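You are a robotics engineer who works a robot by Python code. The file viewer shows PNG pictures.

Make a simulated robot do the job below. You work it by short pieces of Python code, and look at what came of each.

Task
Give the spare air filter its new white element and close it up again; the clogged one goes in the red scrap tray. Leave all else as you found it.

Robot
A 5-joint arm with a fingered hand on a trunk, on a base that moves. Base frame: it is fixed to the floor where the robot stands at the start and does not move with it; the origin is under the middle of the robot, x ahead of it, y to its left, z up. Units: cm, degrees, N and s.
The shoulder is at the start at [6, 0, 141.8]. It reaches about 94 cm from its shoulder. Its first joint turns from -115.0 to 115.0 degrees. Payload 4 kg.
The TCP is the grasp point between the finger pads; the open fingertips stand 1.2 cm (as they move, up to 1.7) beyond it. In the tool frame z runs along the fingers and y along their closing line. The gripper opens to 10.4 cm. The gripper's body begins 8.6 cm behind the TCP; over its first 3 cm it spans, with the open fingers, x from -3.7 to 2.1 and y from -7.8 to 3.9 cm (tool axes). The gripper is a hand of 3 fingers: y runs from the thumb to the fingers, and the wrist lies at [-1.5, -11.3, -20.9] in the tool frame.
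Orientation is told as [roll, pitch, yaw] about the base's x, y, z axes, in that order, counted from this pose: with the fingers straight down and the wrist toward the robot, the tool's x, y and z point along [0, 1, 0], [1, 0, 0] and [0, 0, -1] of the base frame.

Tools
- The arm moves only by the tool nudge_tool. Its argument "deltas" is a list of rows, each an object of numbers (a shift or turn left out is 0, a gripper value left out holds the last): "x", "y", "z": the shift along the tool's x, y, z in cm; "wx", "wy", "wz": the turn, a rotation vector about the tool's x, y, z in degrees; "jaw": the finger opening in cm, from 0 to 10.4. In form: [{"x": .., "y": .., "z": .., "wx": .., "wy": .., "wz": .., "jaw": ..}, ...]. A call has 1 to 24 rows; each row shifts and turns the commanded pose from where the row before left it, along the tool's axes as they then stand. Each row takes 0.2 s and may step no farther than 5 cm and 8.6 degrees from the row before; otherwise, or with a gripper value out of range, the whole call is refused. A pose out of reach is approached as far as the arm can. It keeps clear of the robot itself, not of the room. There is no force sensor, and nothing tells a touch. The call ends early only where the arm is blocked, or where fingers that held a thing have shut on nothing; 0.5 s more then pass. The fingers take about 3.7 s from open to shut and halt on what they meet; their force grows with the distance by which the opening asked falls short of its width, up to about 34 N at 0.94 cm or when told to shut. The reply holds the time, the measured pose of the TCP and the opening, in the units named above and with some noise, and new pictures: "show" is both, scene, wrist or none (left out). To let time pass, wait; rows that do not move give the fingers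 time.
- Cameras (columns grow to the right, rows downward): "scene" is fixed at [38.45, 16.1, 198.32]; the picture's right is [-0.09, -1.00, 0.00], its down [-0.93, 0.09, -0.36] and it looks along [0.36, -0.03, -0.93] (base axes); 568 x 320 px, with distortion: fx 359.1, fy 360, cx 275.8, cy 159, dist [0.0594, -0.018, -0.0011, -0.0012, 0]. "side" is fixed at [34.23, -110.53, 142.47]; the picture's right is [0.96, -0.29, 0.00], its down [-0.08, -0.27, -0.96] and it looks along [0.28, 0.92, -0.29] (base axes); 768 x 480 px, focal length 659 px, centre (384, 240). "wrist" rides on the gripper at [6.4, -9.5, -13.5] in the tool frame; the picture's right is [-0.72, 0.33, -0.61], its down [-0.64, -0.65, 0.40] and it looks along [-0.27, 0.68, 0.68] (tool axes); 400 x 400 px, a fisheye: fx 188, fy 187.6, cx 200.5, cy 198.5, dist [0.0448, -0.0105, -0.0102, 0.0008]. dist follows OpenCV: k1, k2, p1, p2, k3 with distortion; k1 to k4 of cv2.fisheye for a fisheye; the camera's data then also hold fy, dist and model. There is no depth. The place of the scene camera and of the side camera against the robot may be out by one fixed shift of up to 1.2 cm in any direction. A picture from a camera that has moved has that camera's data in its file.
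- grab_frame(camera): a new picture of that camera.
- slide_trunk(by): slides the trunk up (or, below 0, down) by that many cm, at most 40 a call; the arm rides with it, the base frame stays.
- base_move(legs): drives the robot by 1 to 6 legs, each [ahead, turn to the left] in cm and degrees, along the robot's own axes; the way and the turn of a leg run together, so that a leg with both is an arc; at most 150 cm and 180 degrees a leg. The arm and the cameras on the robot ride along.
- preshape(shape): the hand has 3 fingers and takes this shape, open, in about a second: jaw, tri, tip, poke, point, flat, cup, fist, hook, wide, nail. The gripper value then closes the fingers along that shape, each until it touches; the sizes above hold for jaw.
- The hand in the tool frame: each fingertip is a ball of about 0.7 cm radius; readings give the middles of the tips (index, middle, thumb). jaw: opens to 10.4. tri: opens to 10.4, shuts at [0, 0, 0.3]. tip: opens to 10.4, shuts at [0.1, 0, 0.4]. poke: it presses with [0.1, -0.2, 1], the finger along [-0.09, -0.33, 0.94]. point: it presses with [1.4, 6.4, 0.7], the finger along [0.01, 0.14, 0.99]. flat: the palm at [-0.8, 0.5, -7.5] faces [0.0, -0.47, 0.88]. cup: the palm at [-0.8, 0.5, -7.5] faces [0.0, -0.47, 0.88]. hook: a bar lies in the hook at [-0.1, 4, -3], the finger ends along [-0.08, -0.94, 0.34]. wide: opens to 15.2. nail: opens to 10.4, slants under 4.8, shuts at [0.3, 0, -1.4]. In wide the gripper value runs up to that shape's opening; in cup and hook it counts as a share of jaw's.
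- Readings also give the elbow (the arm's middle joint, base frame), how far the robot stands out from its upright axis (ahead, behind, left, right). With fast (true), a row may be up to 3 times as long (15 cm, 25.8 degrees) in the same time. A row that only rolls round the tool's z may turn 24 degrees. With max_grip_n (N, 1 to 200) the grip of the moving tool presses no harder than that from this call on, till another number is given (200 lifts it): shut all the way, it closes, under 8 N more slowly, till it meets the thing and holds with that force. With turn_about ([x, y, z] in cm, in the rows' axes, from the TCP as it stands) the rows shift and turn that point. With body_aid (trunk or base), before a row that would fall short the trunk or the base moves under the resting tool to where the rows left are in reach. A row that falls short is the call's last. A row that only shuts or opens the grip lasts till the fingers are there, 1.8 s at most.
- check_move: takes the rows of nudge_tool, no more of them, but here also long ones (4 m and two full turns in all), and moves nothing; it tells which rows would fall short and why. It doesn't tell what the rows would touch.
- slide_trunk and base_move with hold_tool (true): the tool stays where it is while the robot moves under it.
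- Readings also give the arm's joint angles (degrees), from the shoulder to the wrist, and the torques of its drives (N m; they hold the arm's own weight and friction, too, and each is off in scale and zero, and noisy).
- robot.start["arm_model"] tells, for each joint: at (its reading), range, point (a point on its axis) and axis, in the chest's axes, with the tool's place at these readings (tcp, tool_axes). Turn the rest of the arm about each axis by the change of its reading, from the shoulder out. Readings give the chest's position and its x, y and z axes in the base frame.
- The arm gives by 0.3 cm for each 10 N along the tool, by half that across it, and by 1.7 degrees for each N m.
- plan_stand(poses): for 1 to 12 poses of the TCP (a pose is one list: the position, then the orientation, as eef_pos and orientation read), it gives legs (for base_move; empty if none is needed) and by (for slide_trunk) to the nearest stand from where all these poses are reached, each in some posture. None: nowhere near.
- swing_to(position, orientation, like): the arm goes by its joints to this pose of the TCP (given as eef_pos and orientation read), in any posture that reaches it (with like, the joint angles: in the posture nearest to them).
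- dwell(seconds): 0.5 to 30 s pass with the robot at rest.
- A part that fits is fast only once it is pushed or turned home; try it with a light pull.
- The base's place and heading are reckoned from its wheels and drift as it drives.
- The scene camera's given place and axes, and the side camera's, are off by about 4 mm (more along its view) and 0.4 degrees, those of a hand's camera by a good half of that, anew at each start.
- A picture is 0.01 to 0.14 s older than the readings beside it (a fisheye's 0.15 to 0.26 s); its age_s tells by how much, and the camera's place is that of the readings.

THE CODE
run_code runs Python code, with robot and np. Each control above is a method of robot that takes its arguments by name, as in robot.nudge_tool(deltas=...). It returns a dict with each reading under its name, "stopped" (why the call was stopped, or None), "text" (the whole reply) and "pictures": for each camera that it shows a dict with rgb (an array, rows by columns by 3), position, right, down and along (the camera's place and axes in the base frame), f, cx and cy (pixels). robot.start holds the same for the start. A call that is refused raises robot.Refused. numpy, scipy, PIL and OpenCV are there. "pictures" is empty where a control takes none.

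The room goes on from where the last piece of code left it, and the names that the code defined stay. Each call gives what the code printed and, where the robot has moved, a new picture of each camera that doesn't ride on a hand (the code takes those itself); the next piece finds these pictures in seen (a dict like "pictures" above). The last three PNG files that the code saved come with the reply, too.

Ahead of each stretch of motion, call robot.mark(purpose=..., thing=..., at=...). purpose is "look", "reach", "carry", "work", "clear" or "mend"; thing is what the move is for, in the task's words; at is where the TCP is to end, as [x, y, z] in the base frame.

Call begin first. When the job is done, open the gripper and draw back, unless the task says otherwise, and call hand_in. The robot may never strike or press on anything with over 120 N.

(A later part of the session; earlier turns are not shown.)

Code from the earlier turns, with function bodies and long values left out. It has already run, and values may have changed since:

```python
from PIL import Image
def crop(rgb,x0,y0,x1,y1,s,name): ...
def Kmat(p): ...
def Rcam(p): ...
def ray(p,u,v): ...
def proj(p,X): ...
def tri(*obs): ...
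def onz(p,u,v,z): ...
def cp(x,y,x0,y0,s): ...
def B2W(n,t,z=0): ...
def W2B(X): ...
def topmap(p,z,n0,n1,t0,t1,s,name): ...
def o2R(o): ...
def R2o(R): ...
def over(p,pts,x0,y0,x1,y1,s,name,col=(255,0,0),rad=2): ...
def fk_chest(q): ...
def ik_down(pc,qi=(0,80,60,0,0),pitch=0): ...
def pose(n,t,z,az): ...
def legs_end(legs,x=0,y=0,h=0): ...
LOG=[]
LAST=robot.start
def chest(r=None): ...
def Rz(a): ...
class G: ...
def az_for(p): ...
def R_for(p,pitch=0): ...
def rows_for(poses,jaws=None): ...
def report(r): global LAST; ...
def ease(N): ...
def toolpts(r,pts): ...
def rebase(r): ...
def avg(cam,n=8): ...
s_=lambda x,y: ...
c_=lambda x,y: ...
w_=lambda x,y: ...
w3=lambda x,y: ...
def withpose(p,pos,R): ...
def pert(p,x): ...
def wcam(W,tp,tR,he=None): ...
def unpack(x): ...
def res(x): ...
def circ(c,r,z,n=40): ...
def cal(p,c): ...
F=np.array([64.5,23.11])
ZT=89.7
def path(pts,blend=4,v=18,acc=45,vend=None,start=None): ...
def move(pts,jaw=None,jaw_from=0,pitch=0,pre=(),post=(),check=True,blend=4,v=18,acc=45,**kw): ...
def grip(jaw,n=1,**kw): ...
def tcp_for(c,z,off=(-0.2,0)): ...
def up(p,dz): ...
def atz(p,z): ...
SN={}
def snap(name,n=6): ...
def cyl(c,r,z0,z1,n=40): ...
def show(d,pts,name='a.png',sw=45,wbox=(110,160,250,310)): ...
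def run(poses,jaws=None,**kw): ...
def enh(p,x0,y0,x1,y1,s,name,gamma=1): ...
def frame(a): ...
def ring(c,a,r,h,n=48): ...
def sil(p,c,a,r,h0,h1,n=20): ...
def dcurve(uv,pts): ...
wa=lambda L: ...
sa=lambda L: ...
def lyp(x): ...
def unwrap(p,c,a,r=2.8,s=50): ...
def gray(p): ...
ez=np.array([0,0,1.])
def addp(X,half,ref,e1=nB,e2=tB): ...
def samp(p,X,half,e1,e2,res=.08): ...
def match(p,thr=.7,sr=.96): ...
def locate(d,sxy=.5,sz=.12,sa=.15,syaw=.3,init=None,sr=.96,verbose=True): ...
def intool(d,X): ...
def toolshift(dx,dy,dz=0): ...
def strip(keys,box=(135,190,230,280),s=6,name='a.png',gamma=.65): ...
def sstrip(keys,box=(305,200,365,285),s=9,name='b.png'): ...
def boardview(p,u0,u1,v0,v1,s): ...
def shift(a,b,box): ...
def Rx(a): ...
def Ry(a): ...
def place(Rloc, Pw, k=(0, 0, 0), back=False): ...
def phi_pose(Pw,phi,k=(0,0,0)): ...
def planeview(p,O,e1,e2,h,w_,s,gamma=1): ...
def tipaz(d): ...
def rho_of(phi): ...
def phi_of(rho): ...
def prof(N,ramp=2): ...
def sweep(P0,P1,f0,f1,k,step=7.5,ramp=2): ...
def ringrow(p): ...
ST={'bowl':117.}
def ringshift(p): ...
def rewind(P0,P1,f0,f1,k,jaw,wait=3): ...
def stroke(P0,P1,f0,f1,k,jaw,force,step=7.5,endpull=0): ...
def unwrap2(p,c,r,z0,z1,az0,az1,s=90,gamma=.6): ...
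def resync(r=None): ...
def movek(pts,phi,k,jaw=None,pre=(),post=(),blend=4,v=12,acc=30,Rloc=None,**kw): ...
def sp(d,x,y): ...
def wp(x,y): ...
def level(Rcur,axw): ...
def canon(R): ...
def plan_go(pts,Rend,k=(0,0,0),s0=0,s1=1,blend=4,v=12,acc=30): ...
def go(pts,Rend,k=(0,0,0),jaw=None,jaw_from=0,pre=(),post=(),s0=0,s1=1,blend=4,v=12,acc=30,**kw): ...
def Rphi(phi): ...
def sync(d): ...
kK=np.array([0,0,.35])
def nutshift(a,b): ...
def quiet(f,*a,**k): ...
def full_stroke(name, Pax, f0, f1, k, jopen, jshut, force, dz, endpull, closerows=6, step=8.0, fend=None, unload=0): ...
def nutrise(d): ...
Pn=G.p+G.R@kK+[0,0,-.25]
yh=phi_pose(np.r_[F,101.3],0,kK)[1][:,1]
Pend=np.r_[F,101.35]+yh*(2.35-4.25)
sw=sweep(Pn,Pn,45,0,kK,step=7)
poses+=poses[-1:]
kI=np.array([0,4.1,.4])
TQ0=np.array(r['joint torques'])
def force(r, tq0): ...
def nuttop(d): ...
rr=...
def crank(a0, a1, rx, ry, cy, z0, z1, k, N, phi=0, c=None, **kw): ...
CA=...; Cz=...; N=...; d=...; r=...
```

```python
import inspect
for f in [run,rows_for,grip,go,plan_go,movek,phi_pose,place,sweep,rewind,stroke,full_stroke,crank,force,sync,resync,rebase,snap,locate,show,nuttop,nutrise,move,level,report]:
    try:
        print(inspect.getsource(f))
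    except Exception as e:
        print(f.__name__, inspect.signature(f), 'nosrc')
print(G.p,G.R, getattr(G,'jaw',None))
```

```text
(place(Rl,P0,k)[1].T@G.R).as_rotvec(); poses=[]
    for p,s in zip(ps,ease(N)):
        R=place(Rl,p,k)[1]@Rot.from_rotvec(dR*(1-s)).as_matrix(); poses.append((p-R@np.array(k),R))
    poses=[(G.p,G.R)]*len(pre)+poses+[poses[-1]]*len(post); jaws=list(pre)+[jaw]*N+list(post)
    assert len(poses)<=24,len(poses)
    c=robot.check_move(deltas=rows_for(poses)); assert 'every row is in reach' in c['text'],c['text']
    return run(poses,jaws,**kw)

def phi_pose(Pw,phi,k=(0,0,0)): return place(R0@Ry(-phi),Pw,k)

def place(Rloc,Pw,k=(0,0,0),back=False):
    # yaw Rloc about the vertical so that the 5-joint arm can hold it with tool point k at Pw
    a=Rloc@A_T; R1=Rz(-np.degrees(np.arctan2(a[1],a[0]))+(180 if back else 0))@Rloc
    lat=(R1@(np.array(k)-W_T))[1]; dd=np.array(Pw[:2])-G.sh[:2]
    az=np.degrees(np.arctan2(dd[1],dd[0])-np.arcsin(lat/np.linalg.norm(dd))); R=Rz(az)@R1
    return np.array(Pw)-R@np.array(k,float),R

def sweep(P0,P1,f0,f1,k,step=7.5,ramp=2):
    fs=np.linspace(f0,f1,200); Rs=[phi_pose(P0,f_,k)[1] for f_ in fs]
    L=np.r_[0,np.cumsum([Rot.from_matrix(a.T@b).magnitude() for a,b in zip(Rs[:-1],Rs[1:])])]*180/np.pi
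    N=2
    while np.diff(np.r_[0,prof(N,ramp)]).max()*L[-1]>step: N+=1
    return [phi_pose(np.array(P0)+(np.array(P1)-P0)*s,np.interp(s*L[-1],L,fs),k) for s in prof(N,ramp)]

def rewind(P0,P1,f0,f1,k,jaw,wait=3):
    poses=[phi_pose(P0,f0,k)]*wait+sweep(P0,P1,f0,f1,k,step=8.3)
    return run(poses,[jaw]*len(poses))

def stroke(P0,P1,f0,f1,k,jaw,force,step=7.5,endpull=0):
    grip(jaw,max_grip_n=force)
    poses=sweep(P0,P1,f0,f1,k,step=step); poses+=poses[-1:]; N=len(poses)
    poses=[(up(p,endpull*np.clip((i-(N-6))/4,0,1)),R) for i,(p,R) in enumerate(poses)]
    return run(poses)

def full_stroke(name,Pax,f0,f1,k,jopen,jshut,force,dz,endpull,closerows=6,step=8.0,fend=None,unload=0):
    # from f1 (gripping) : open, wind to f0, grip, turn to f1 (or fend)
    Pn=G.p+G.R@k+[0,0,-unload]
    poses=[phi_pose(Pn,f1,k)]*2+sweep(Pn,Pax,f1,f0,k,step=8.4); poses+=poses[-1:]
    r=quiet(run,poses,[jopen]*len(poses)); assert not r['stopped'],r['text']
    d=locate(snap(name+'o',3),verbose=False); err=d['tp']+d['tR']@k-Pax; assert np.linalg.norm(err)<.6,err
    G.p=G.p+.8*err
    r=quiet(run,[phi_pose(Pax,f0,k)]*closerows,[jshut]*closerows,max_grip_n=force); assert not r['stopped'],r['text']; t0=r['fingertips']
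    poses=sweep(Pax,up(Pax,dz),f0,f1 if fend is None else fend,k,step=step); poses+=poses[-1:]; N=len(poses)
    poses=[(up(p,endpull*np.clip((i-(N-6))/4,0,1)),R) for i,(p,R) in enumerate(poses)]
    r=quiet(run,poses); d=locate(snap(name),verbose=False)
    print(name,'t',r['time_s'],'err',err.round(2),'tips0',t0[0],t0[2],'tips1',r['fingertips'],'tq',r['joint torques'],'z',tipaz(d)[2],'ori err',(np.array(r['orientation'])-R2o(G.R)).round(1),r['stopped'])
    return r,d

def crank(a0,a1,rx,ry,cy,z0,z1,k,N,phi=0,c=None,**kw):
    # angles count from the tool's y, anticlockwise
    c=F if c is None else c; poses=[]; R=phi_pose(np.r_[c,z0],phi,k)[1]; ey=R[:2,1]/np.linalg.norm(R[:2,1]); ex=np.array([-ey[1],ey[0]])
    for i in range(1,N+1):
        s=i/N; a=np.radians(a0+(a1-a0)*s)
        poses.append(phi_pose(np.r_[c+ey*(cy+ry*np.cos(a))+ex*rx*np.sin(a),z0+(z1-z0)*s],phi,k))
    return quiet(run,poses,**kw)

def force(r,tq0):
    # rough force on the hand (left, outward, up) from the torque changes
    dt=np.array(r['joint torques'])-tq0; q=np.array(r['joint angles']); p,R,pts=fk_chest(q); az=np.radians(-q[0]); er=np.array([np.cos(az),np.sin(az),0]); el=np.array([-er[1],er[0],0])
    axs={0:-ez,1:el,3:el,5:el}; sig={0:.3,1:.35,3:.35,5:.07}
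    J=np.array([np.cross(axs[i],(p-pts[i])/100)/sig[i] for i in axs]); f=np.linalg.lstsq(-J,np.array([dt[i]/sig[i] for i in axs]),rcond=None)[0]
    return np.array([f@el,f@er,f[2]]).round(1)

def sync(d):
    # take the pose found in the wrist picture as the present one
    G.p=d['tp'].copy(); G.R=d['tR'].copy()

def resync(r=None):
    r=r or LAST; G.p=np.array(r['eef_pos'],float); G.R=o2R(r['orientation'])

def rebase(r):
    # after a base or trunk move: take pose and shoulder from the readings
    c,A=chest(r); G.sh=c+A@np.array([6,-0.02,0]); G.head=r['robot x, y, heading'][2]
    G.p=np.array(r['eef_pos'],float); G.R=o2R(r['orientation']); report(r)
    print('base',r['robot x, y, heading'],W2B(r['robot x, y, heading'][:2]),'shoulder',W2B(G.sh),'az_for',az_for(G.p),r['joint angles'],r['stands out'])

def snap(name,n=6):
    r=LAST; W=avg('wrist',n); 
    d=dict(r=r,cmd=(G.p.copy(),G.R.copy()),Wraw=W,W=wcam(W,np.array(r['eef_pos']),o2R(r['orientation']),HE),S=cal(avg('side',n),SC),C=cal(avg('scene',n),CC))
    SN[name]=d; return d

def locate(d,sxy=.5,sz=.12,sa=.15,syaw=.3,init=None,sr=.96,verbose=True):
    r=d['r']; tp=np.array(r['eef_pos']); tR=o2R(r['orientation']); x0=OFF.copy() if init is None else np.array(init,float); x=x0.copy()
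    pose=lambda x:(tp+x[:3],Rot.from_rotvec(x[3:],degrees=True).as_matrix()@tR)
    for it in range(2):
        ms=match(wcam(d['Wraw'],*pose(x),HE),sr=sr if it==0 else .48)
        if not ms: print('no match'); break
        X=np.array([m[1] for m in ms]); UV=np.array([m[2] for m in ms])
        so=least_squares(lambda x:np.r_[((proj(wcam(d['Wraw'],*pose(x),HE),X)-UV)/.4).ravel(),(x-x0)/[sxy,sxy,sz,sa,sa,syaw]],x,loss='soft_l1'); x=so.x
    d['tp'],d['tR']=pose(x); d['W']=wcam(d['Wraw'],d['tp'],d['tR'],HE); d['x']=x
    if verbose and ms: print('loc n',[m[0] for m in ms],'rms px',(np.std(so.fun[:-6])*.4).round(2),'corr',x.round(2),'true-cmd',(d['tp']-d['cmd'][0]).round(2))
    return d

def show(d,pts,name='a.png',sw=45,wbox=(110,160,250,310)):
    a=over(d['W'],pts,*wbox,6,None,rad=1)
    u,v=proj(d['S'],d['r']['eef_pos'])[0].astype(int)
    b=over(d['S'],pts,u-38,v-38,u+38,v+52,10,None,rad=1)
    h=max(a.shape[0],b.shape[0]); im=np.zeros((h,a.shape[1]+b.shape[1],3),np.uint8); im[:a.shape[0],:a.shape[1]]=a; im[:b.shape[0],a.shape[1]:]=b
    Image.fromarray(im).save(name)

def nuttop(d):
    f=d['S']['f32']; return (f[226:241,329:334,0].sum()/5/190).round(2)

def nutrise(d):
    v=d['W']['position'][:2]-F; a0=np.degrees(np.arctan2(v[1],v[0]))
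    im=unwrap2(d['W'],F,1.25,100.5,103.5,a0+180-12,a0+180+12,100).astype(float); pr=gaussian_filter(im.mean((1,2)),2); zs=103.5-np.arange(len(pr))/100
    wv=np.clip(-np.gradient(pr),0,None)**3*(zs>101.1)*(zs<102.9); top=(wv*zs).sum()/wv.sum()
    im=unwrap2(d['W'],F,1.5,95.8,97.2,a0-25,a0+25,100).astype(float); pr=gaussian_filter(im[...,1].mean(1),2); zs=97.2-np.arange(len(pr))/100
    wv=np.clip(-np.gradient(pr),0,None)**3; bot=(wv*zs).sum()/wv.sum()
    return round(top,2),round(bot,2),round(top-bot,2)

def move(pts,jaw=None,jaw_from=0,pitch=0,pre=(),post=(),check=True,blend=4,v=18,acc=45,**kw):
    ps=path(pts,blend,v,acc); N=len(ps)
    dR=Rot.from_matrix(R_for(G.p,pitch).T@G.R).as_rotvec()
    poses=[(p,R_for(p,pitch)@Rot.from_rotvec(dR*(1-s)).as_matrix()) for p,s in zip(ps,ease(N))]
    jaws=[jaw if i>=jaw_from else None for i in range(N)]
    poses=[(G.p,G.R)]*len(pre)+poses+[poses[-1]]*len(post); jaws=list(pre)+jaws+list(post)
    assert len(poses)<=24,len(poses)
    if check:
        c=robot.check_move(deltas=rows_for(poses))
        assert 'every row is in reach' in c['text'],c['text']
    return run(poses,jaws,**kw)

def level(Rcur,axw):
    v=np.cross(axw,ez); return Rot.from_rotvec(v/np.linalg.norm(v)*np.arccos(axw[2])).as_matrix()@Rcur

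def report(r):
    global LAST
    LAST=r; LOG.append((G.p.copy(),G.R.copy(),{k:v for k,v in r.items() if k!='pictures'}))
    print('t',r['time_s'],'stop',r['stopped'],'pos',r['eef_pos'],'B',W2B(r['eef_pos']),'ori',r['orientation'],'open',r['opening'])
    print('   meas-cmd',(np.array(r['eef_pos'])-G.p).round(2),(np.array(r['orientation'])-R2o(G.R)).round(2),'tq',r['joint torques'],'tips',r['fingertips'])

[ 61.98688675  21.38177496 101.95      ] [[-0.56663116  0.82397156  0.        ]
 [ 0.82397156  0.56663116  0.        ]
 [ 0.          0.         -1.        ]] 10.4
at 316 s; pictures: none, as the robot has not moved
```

```python
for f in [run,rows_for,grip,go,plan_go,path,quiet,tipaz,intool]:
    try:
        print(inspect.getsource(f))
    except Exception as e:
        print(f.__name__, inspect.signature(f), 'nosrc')
print({k:v for k,v in LAST.items() if k not in('pictures','text')})
d=locate(snap('n_now'))
show(d,np.vstack([circ(np.r_[F,101.95],1.25),circ(np.r_[F,100.2],1.7)]),'a.png')
print(ST, list(SN)[-30:])
```

```text
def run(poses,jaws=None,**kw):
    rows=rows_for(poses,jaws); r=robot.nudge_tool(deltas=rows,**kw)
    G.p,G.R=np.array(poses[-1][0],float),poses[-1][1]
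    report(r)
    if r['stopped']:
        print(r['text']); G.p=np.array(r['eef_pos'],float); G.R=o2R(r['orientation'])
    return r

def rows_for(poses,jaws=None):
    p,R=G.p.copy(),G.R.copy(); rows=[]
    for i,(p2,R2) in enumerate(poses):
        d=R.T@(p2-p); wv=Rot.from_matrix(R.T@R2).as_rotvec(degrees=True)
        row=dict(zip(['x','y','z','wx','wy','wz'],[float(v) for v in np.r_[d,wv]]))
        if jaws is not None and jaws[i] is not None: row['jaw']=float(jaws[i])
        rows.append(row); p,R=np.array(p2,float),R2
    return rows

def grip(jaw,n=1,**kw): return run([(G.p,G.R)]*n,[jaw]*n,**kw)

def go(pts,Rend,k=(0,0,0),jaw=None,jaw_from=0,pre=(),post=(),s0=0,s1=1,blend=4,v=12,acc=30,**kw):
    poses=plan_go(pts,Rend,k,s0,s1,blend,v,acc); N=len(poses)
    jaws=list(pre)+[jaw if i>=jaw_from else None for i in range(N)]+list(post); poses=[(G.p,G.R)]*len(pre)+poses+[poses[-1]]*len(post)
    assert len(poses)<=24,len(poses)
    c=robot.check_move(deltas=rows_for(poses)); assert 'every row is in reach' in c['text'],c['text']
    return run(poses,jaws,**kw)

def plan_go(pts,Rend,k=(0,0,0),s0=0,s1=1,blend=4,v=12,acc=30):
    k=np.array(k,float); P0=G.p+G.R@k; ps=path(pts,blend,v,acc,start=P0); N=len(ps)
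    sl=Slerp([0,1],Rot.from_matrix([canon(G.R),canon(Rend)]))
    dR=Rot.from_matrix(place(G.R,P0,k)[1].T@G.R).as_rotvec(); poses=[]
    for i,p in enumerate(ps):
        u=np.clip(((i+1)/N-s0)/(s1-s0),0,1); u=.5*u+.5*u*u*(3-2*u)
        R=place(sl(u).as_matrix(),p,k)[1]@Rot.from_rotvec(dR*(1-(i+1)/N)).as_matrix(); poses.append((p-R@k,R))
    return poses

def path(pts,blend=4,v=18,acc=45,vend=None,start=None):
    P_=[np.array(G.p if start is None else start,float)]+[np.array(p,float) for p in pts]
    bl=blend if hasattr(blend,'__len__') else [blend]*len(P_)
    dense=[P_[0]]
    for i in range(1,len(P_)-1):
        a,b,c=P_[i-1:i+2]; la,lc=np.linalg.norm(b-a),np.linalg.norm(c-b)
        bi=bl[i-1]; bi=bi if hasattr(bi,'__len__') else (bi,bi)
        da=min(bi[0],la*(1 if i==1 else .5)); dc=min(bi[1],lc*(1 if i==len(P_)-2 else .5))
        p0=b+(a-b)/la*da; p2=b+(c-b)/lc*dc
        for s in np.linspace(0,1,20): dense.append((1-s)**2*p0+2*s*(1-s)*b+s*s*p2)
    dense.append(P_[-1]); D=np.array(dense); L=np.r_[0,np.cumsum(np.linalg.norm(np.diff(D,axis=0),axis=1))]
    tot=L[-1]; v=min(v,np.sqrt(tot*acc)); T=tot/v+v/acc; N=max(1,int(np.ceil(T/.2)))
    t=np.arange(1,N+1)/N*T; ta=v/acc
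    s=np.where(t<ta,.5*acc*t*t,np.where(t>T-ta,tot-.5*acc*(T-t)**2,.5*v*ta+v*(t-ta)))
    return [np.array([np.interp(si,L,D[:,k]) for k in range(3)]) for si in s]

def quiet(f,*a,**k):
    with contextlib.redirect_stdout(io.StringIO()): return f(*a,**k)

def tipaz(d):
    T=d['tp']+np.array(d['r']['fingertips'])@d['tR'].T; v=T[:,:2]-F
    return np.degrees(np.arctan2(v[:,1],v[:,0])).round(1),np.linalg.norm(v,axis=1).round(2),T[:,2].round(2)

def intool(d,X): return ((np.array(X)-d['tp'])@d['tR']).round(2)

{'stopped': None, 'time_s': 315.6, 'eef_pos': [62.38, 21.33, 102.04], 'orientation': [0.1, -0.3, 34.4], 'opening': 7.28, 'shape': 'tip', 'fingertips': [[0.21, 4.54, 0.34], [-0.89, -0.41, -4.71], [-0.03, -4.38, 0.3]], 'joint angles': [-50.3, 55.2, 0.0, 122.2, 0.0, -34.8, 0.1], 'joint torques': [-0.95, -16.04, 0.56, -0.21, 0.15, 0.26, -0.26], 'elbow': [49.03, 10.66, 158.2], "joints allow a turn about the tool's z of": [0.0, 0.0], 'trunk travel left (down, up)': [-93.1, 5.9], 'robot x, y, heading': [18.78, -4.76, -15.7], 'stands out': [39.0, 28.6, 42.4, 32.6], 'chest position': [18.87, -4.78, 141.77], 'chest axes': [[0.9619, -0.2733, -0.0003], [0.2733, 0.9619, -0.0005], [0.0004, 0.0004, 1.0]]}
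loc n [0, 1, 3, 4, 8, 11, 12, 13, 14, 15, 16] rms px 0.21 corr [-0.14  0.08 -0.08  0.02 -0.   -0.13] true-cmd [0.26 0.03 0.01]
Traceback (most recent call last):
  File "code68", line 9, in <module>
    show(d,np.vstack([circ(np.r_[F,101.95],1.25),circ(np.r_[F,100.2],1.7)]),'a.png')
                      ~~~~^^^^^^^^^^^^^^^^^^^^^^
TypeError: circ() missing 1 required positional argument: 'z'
at 316 s; pictures: none, as the robot has not moved
```

```python
show(d,np.vstack([circ(F,1.25,101.95),circ(F,1.7,100.5)]),'a.png')
keys=[k for k in SN if k.startswith('k_')]
print([(k,float(nuttop(SN[k]))) for k in keys+['n_now']])
sstrip([keys[0],'k_s1175o','n_now'],box=(315,215,350,265),s=14)
Image.fromarray(d['C']['rgb']).resize((1136,640)).save('c.png')
```

```text
[('k_tip', 7.13), ('k_open', 6.82), ('k_grip', 7.52), ('k_pull', 7.68), ('k_t0', 7.66), ('k_s141o', 2.47), ('k_s141', 7.78), ('k_s235o', 2.66), ('k_s235', 7.72), ('k_s329o', 2.43), ('k_s329', 7.75), ('k_s423o', 2.22), ('k_s423', 7.54), ('k_s517o', 2.57), ('k_s517', 7.81), ('k_s611o', 2.38), ('k_s611', 7.85), ('k_s705o', 2.37), ('k_s705', 7.98), ('k_s799o', 2.44), ('k_s799', 7.54), ('k_s893o', 2.35), ('k_s893', 7.6), ('k_s987o', 2.42), ('k_s987', 7.37), ('k_s1081o', 2.33), ('k_s1081', 7.81), ('k_s1175o', 2.47), ('k_s1175', 7.37), ('k_c0', 4.38), ('k_c1', 3.26), ('k_c2', 4.0), ('k_c3', 3.1), ('k_c4', 4.34), ('k_d1', 5.69), ('k_d2', 3.3), ('k_d3', 4.28), ('n_now', 4.28)]
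at 316 s; pictures: a.png, b.png, c.png
```

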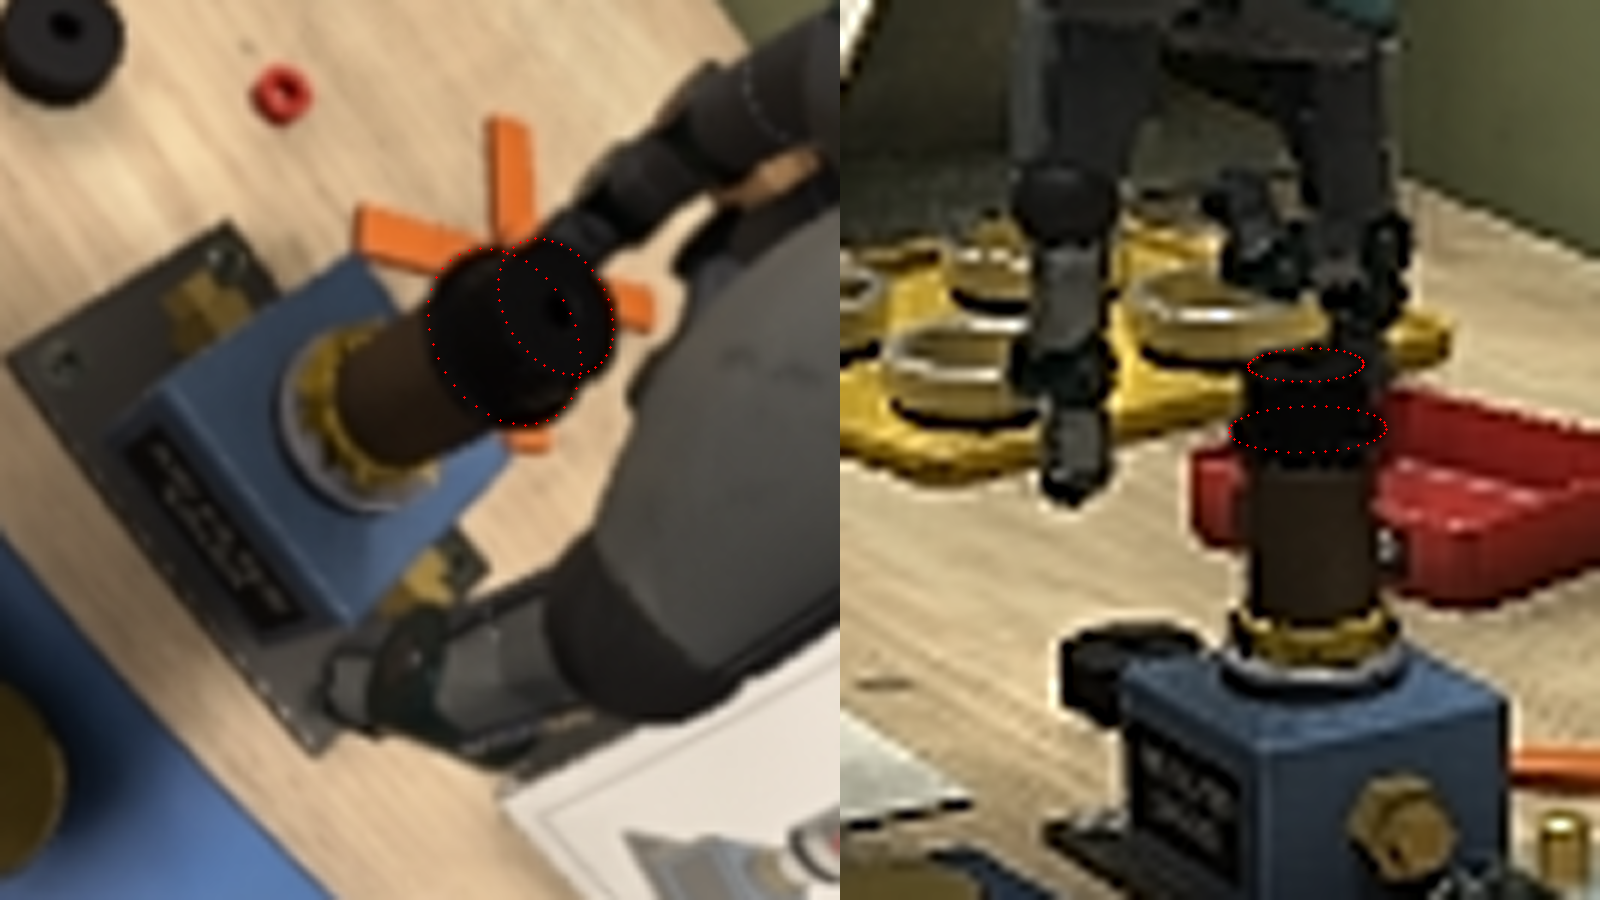

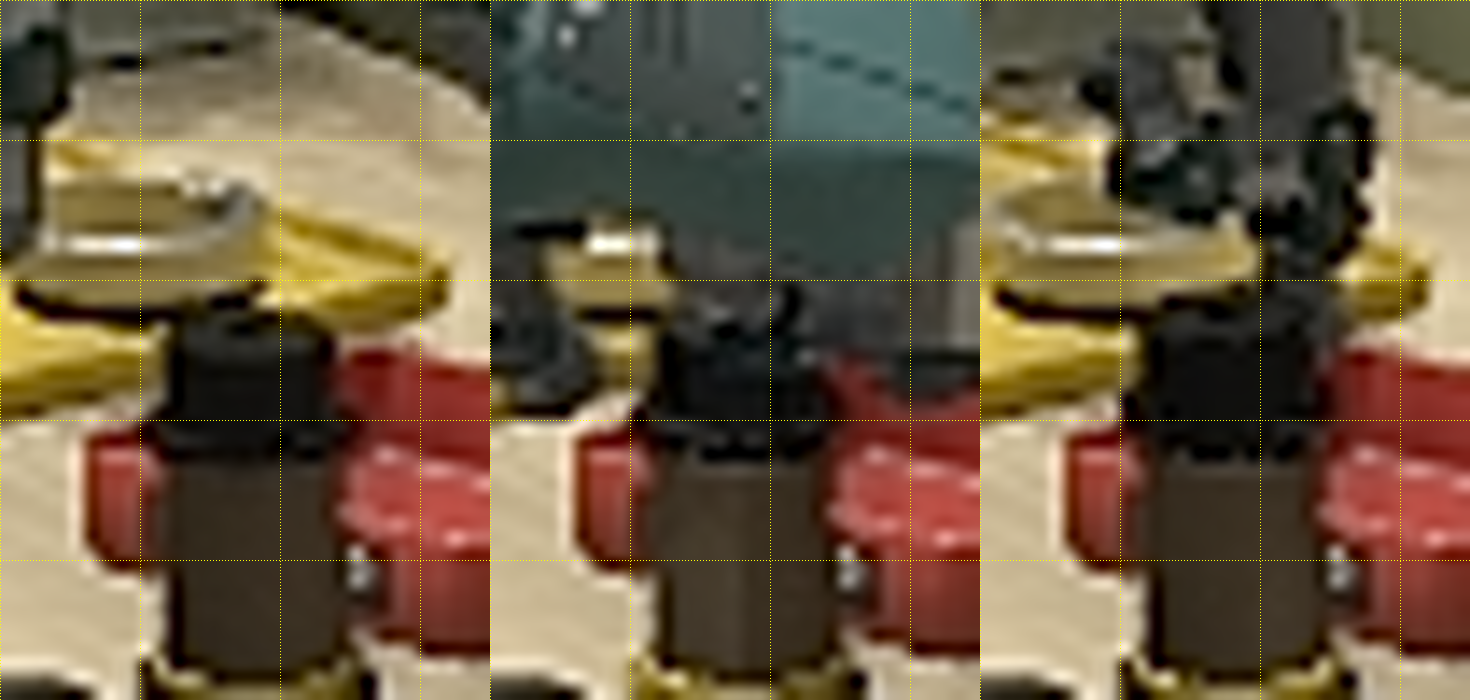

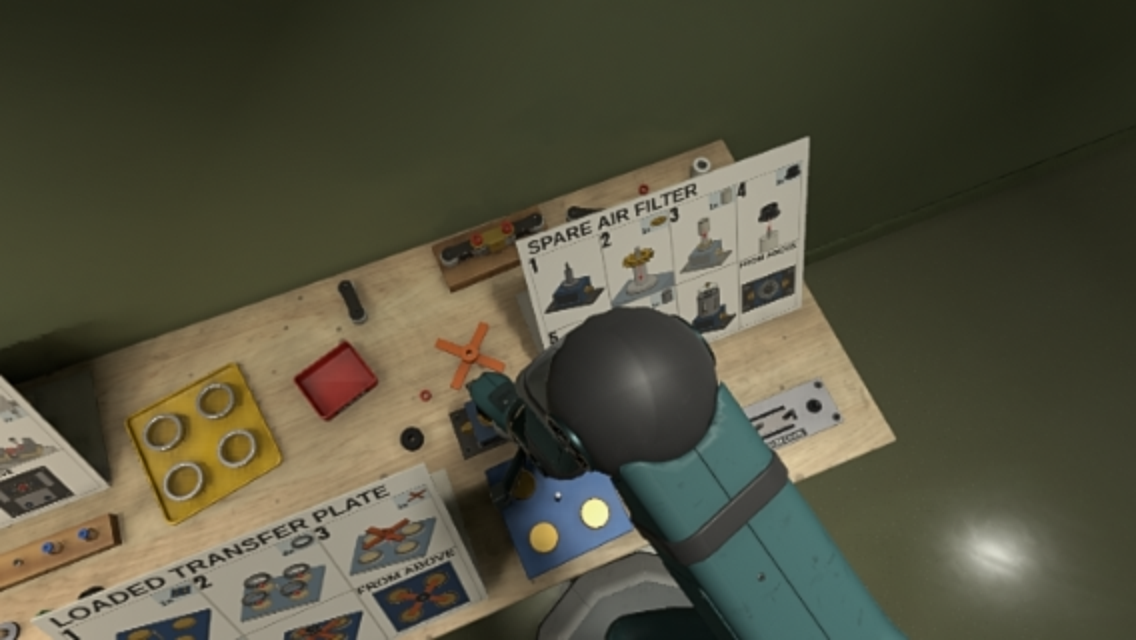

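```python
sync(d)
Pax=np.r_[F,101.3]
robot.mark(purpose='work',thing='baffle nut of the spare air filter',at=Pax.tolist())
Pn=G.p+G.R@kK
poses=sweep(Pn,Pax,0,-45,kK,step=7.0); poses+=poses[-1:]*2
jaws=[None,None]+[4.0]*(len(poses)-2)
print(len(poses), robot.check_move(deltas=rows_for(poses))['text'][:80])
r=run(poses,jaws)
d=locate(snap('k_re',4)); print(d['tp']+d['tR']@kK-Pax, tipaz(d))
show(d,np.vstack([circ(F,1.25,101.95),circ(F,1.7,100.5)]),'a.png')
print([ (np.round(l[0]+l[1]@kK,2),l[2]['joint torques']) for l in LOG[-18:-8]])
```

```text
13 every row is in reach
fingertips at the last pose, as now bent (base frame): [[6
t 318.5 stop None pos [64.33, 22.73, 101.57] B [ 68.14   3.52 101.57] ori [44.5, 0.1, -11.1] open 4.16
   meas-cmd [-0.12 -0.14  0.02] [-0.5  0.1  0.4] tq [-0.41, -17.53, 0.4, -1.08, 0.13, -0.96, -0.31] tips [[-0.02, 2.66, 0.44], [-0.89, -0.41, -4.71], [-0.02, -2.81, 0.26]]
loc n [0, 1, 3, 4, 8, 11, 12, 13, 14, 15, 16] rms px 0.32 corr [-0.11  0.15 -0.07 -0.01  0.    0.25] true-cmd [-0.23  0.01 -0.05]
[-0.23289176  0.00694767 -0.04860667] (array([ -10.6, -109.4,  171.3]), array([2.43, 4.27, 3.04]), array([101.17, 104.24, 101.31]))
[(array([ 64.5 ,  23.11, 101.12]), [-0.53, -17.21, 0.49, -1.63, 0.09, -1.08, -0.29]), (array([ 64.5 ,  23.11, 101.12]), [-0.28, -17.7, 0.6, -1.5, 0.15, -0.84, -0.27]), (array([ 64.5 ,  23.11, 101.53]), [0.62, -21.25, 0.53, -4.83, 0.15, -2.37, -0.51]), (array([ 64.5 ,  23.11, 101.14]), [-0.39, -17.67, 0.41, -1.18, 0.11, -1.07, -0.22]), (array([ 64.5 ,  23.11, 101.14]), [0.34, -18.06, 0.35, -1.7, 0.1, -1.08, -0.27]), (array([ 64.5 ,  23.11, 101.55]), [-0.14, -21.25, 0.57, -4.96, 0.14, -2.33, -0.42]), (array([ 64.5 ,  23.11, 101.16]), [-0.57, -18.06, 0.22, -1.16, 0.17, -0.92, -0.29]), (array([ 64.5 ,  23.11, 101.16]), [-0.31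, -17.26, 0.36, -1.44, 0.15, -0.85, -0.26]), (array([ 64.5 ,  23.11, 101.57]), [-0.6, -20.53, 0.52, -3.43, 0.17, -2.0, -0.41]), (array([ 62.93,  22.03, 101.35]), [-0.41, -18.12, 0.28, -3.13, 0.14, -0.66, -0.29])]
at 319 s; pictures: scene, side, a.png
```

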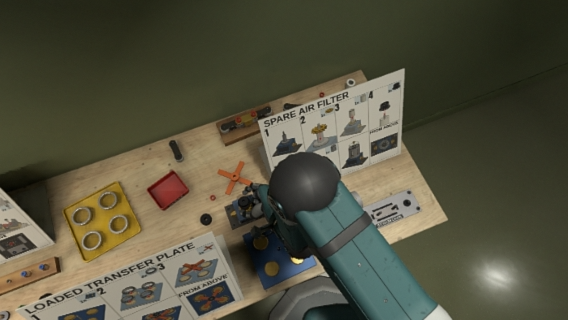

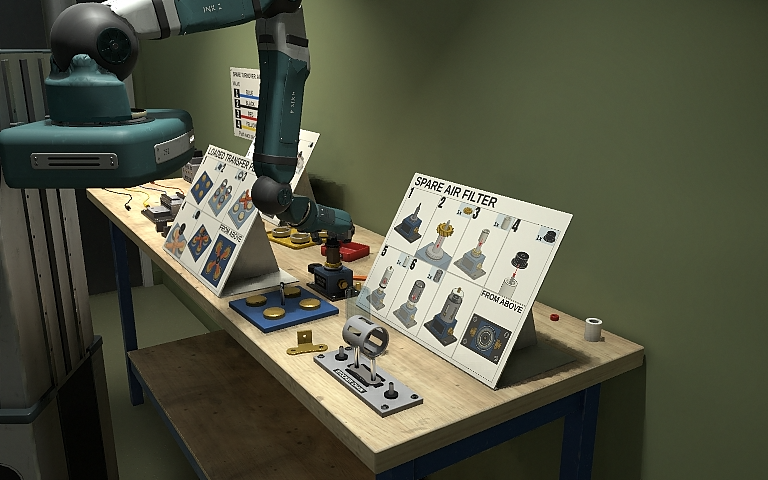

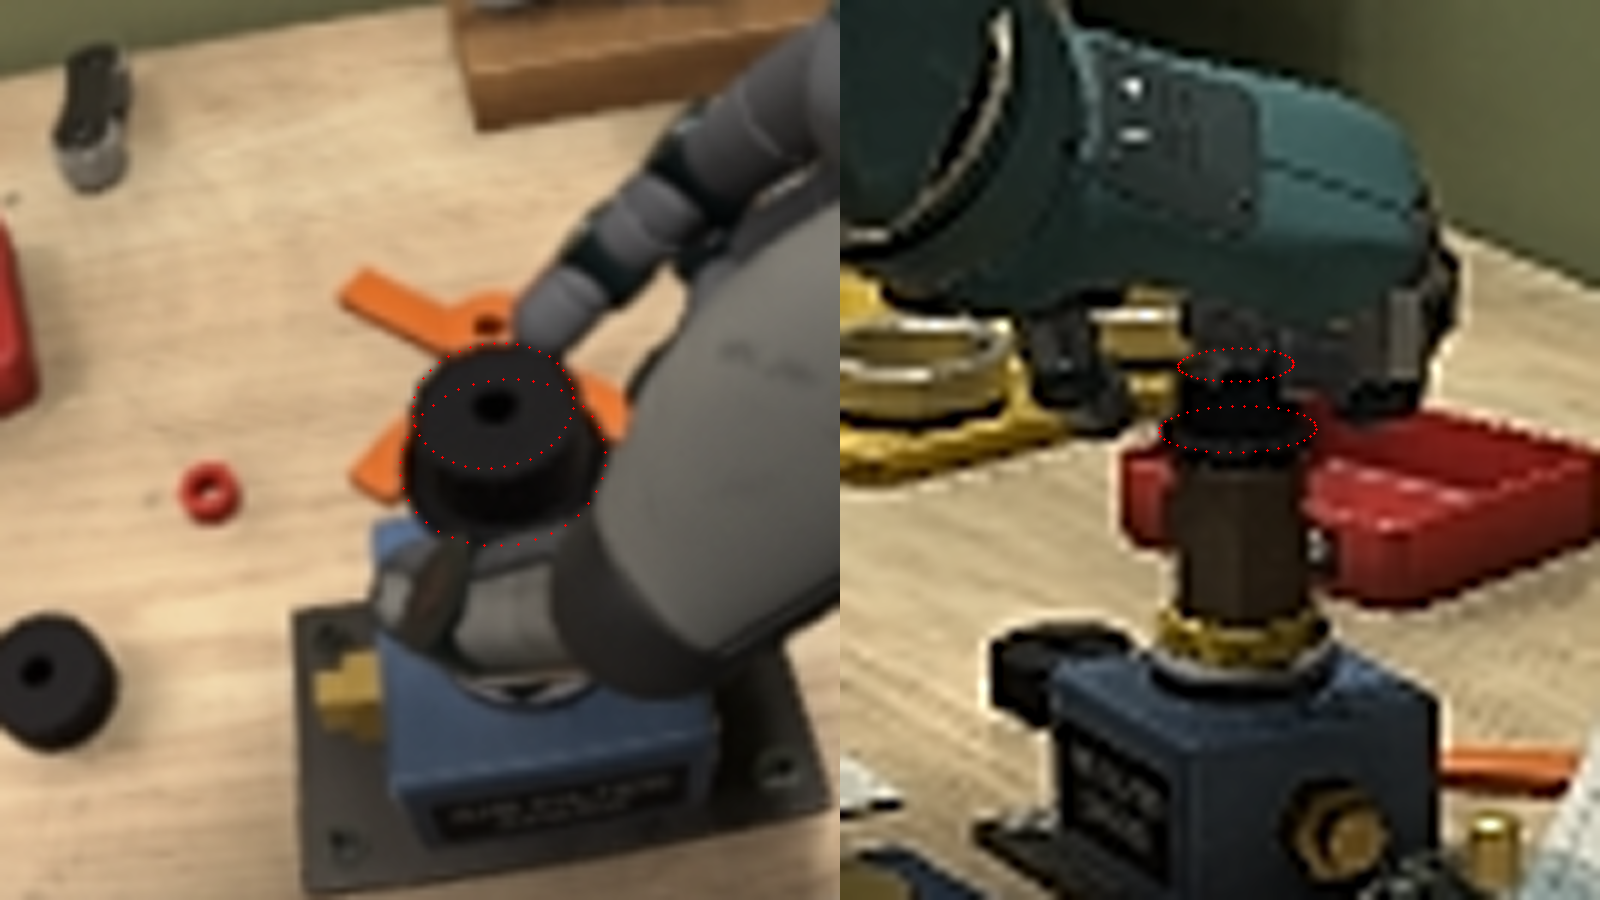

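```python
err=d['tp']+d['tR']@kK-Pax; G.p=G.p+err
Pax=np.r_[F,101.25]
r=quiet(run,[phi_pose(Pax,-45,kK)]*6,[1.6]*6,max_grip_n=8); print(r['opening'],r['fingertips'])
poses=sweep(Pax,up(Pax,.02),-45,45,kK,step=8.0); poses+=poses[-1:]; N=len(poses)
poses=[(up(p,.4*np.clip((i-(N-6))/4,0,1)),R) for i,(p,R) in enumerate(poses)]
r=run(poses); ST['nut']+=94
d=locate(snap('k_r1')); print(tipaz(d))
show(d,np.vstack([circ(F,1.25,101.95),circ(F,1.7,100.2)]),'a.png')
strip(['k_s141','k_s1175','k_r1'],name='b.png')
```

```text
2.32 [[0.0, 1.76, 0.39], [-0.94, -0.31, -5.77], [-0.05, -1.93, 0.3]]
t 324.7 stop None pos [64.35, 22.92, 101.98] B [ 68.21   3.7  101.98] ori [-45.2, 0.3, 82.5] open 2.37
   meas-cmd [ 0.1  -0.22  0.06] [-0.2   0.3   0.23] tq [-0.79, -18.37, 0.51, -1.6, 0.15, -0.85, -0.25] tips [[0.18, 1.77, 0.43], [-0.77, -0.27, -5.89], [-0.27, -1.89, 0.2]]
loc n [0, 1, 2, 4, 11, 12, 13, 14] rms px 0.4 corr [ 0.05  0.24 -0.19  0.02 -0.06 -0.12] true-cmd [ 0.14  0.01 -0.13]
(array([ 80.1, 175.6, -90.7]), array([1.8 , 3.75, 1.87]), array([101.35, 106.48, 101.85]))
at 325 s; pictures: scene, side, a.png, b.png
```

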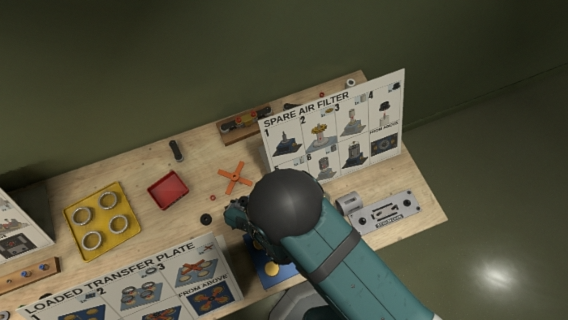

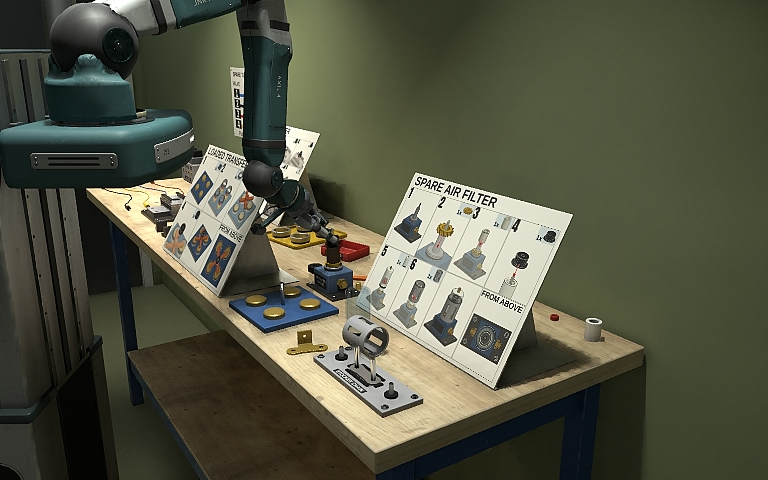

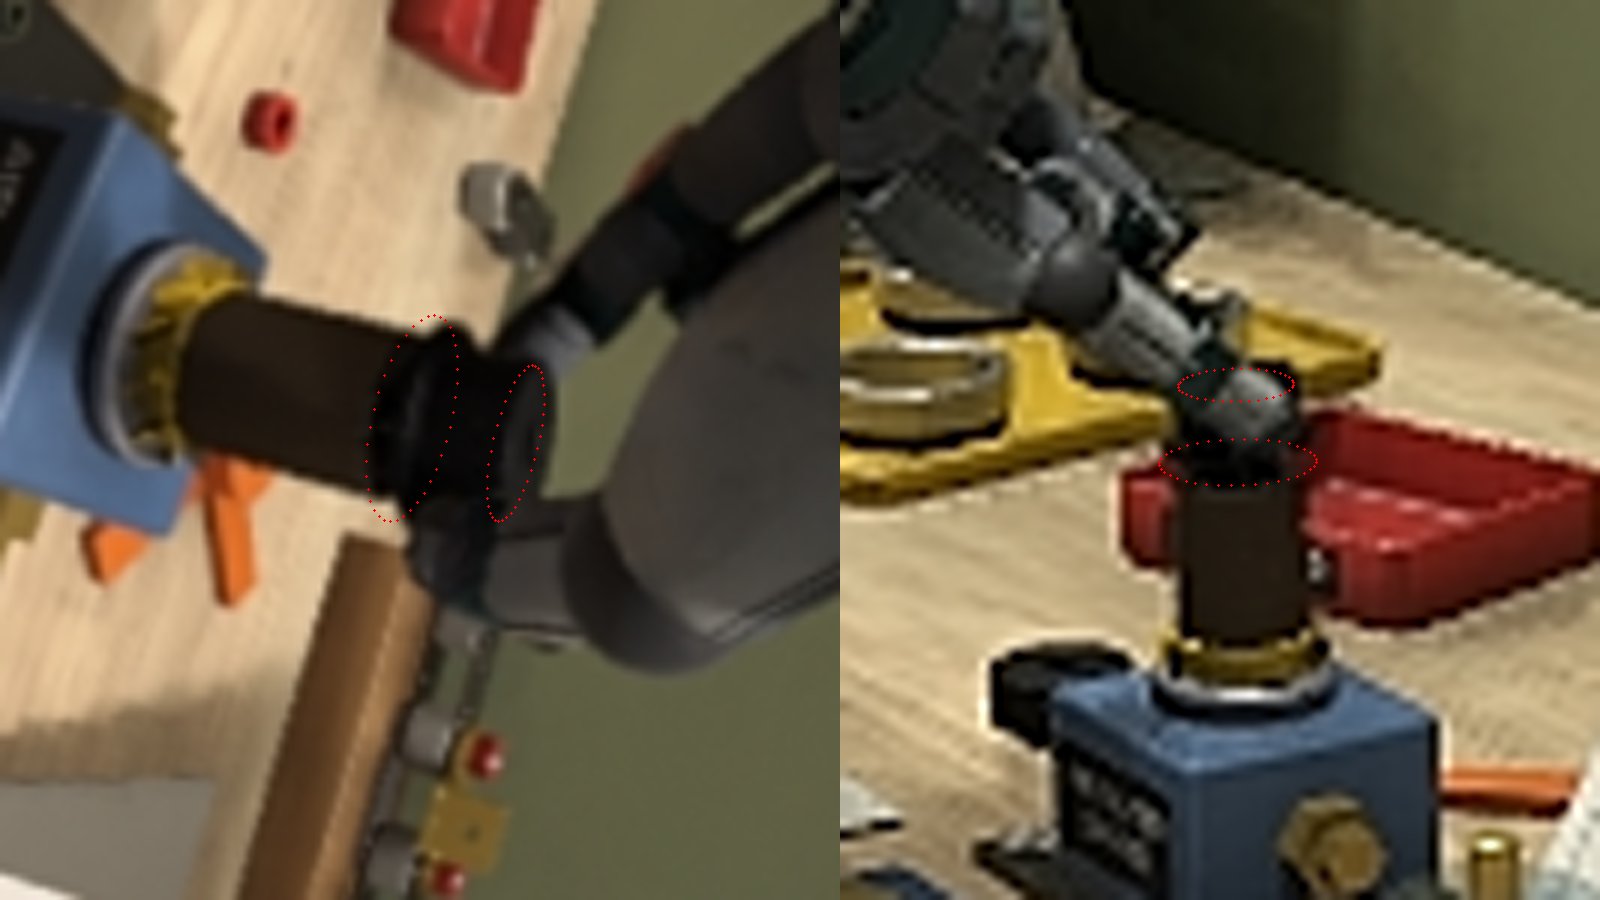

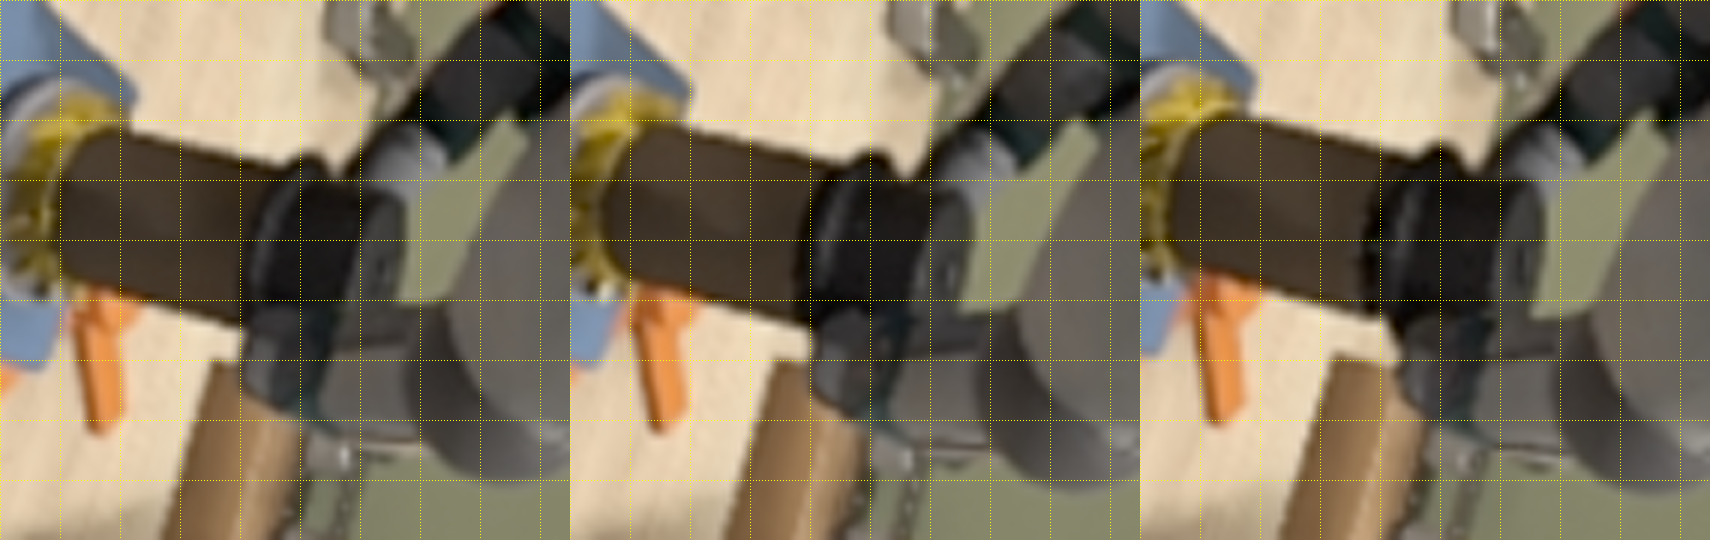

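```python
PN=B2W(56.5,-13.0,ZT)
robot.mark(purpose='carry',thing='baffle nut of the spare air filter',at=up(PN,1.2).tolist())
Pk=G.p+G.R@kK
poses=[phi_pose(up(Pk,z),45,kK) for z in [.1,.35,.7,1.15,1.7,2.2,2.5,2.6,2.6]]
r=run(poses,max_grip_n=6)
d=locate(snap('k_up')); print(tipaz(d))
Pk=d['tp']+d['tR']@kK; print(Pk)
show(d,np.vstack([circ(Pk,1.25,Pk[2]+.6),circ(Pk,1.7,Pk[2]-1.15),circ(F,1.5,99.8),circ(F,.3,101.45,12)]),'a.png')
strip(['k_r1','k_up'],box=(115,180,230,280),s=7,name='b.png')
```

```text
t 326.6 stop None pos [64.38, 23.0, 104.55] B [ 68.26   3.77 104.55] ori [-45.2, 0.5, 82.6] open 2.3
   meas-cmd [ 0.13 -0.14  0.03] [-0.2   0.5   0.33] tq [-0.38, -17.64, 0.53, -1.63, 0.15, -0.95, -0.26] tips [[-0.01, 1.81, 0.37], [-0.77, -0.39, -5.49], [-0.14, -1.96, 0.32]]
loc n [0, 1, 2, 4, 11, 12, 13, 14, 16] rms px 0.58 corr [-0.07  0.15 -0.24  0.09 -0.05 -0.17] true-cmd [ 0.06  0.   -0.2 ]
(array([ 80. , 178. , -93.7]), array([1.82, 3.57, 1.95]), array([104.05, 108.73, 104.2 ]))
[ 64.55682102  23.11317139 104.06720293]
at 327 s; pictures: scene, side, a.png, b.png
```

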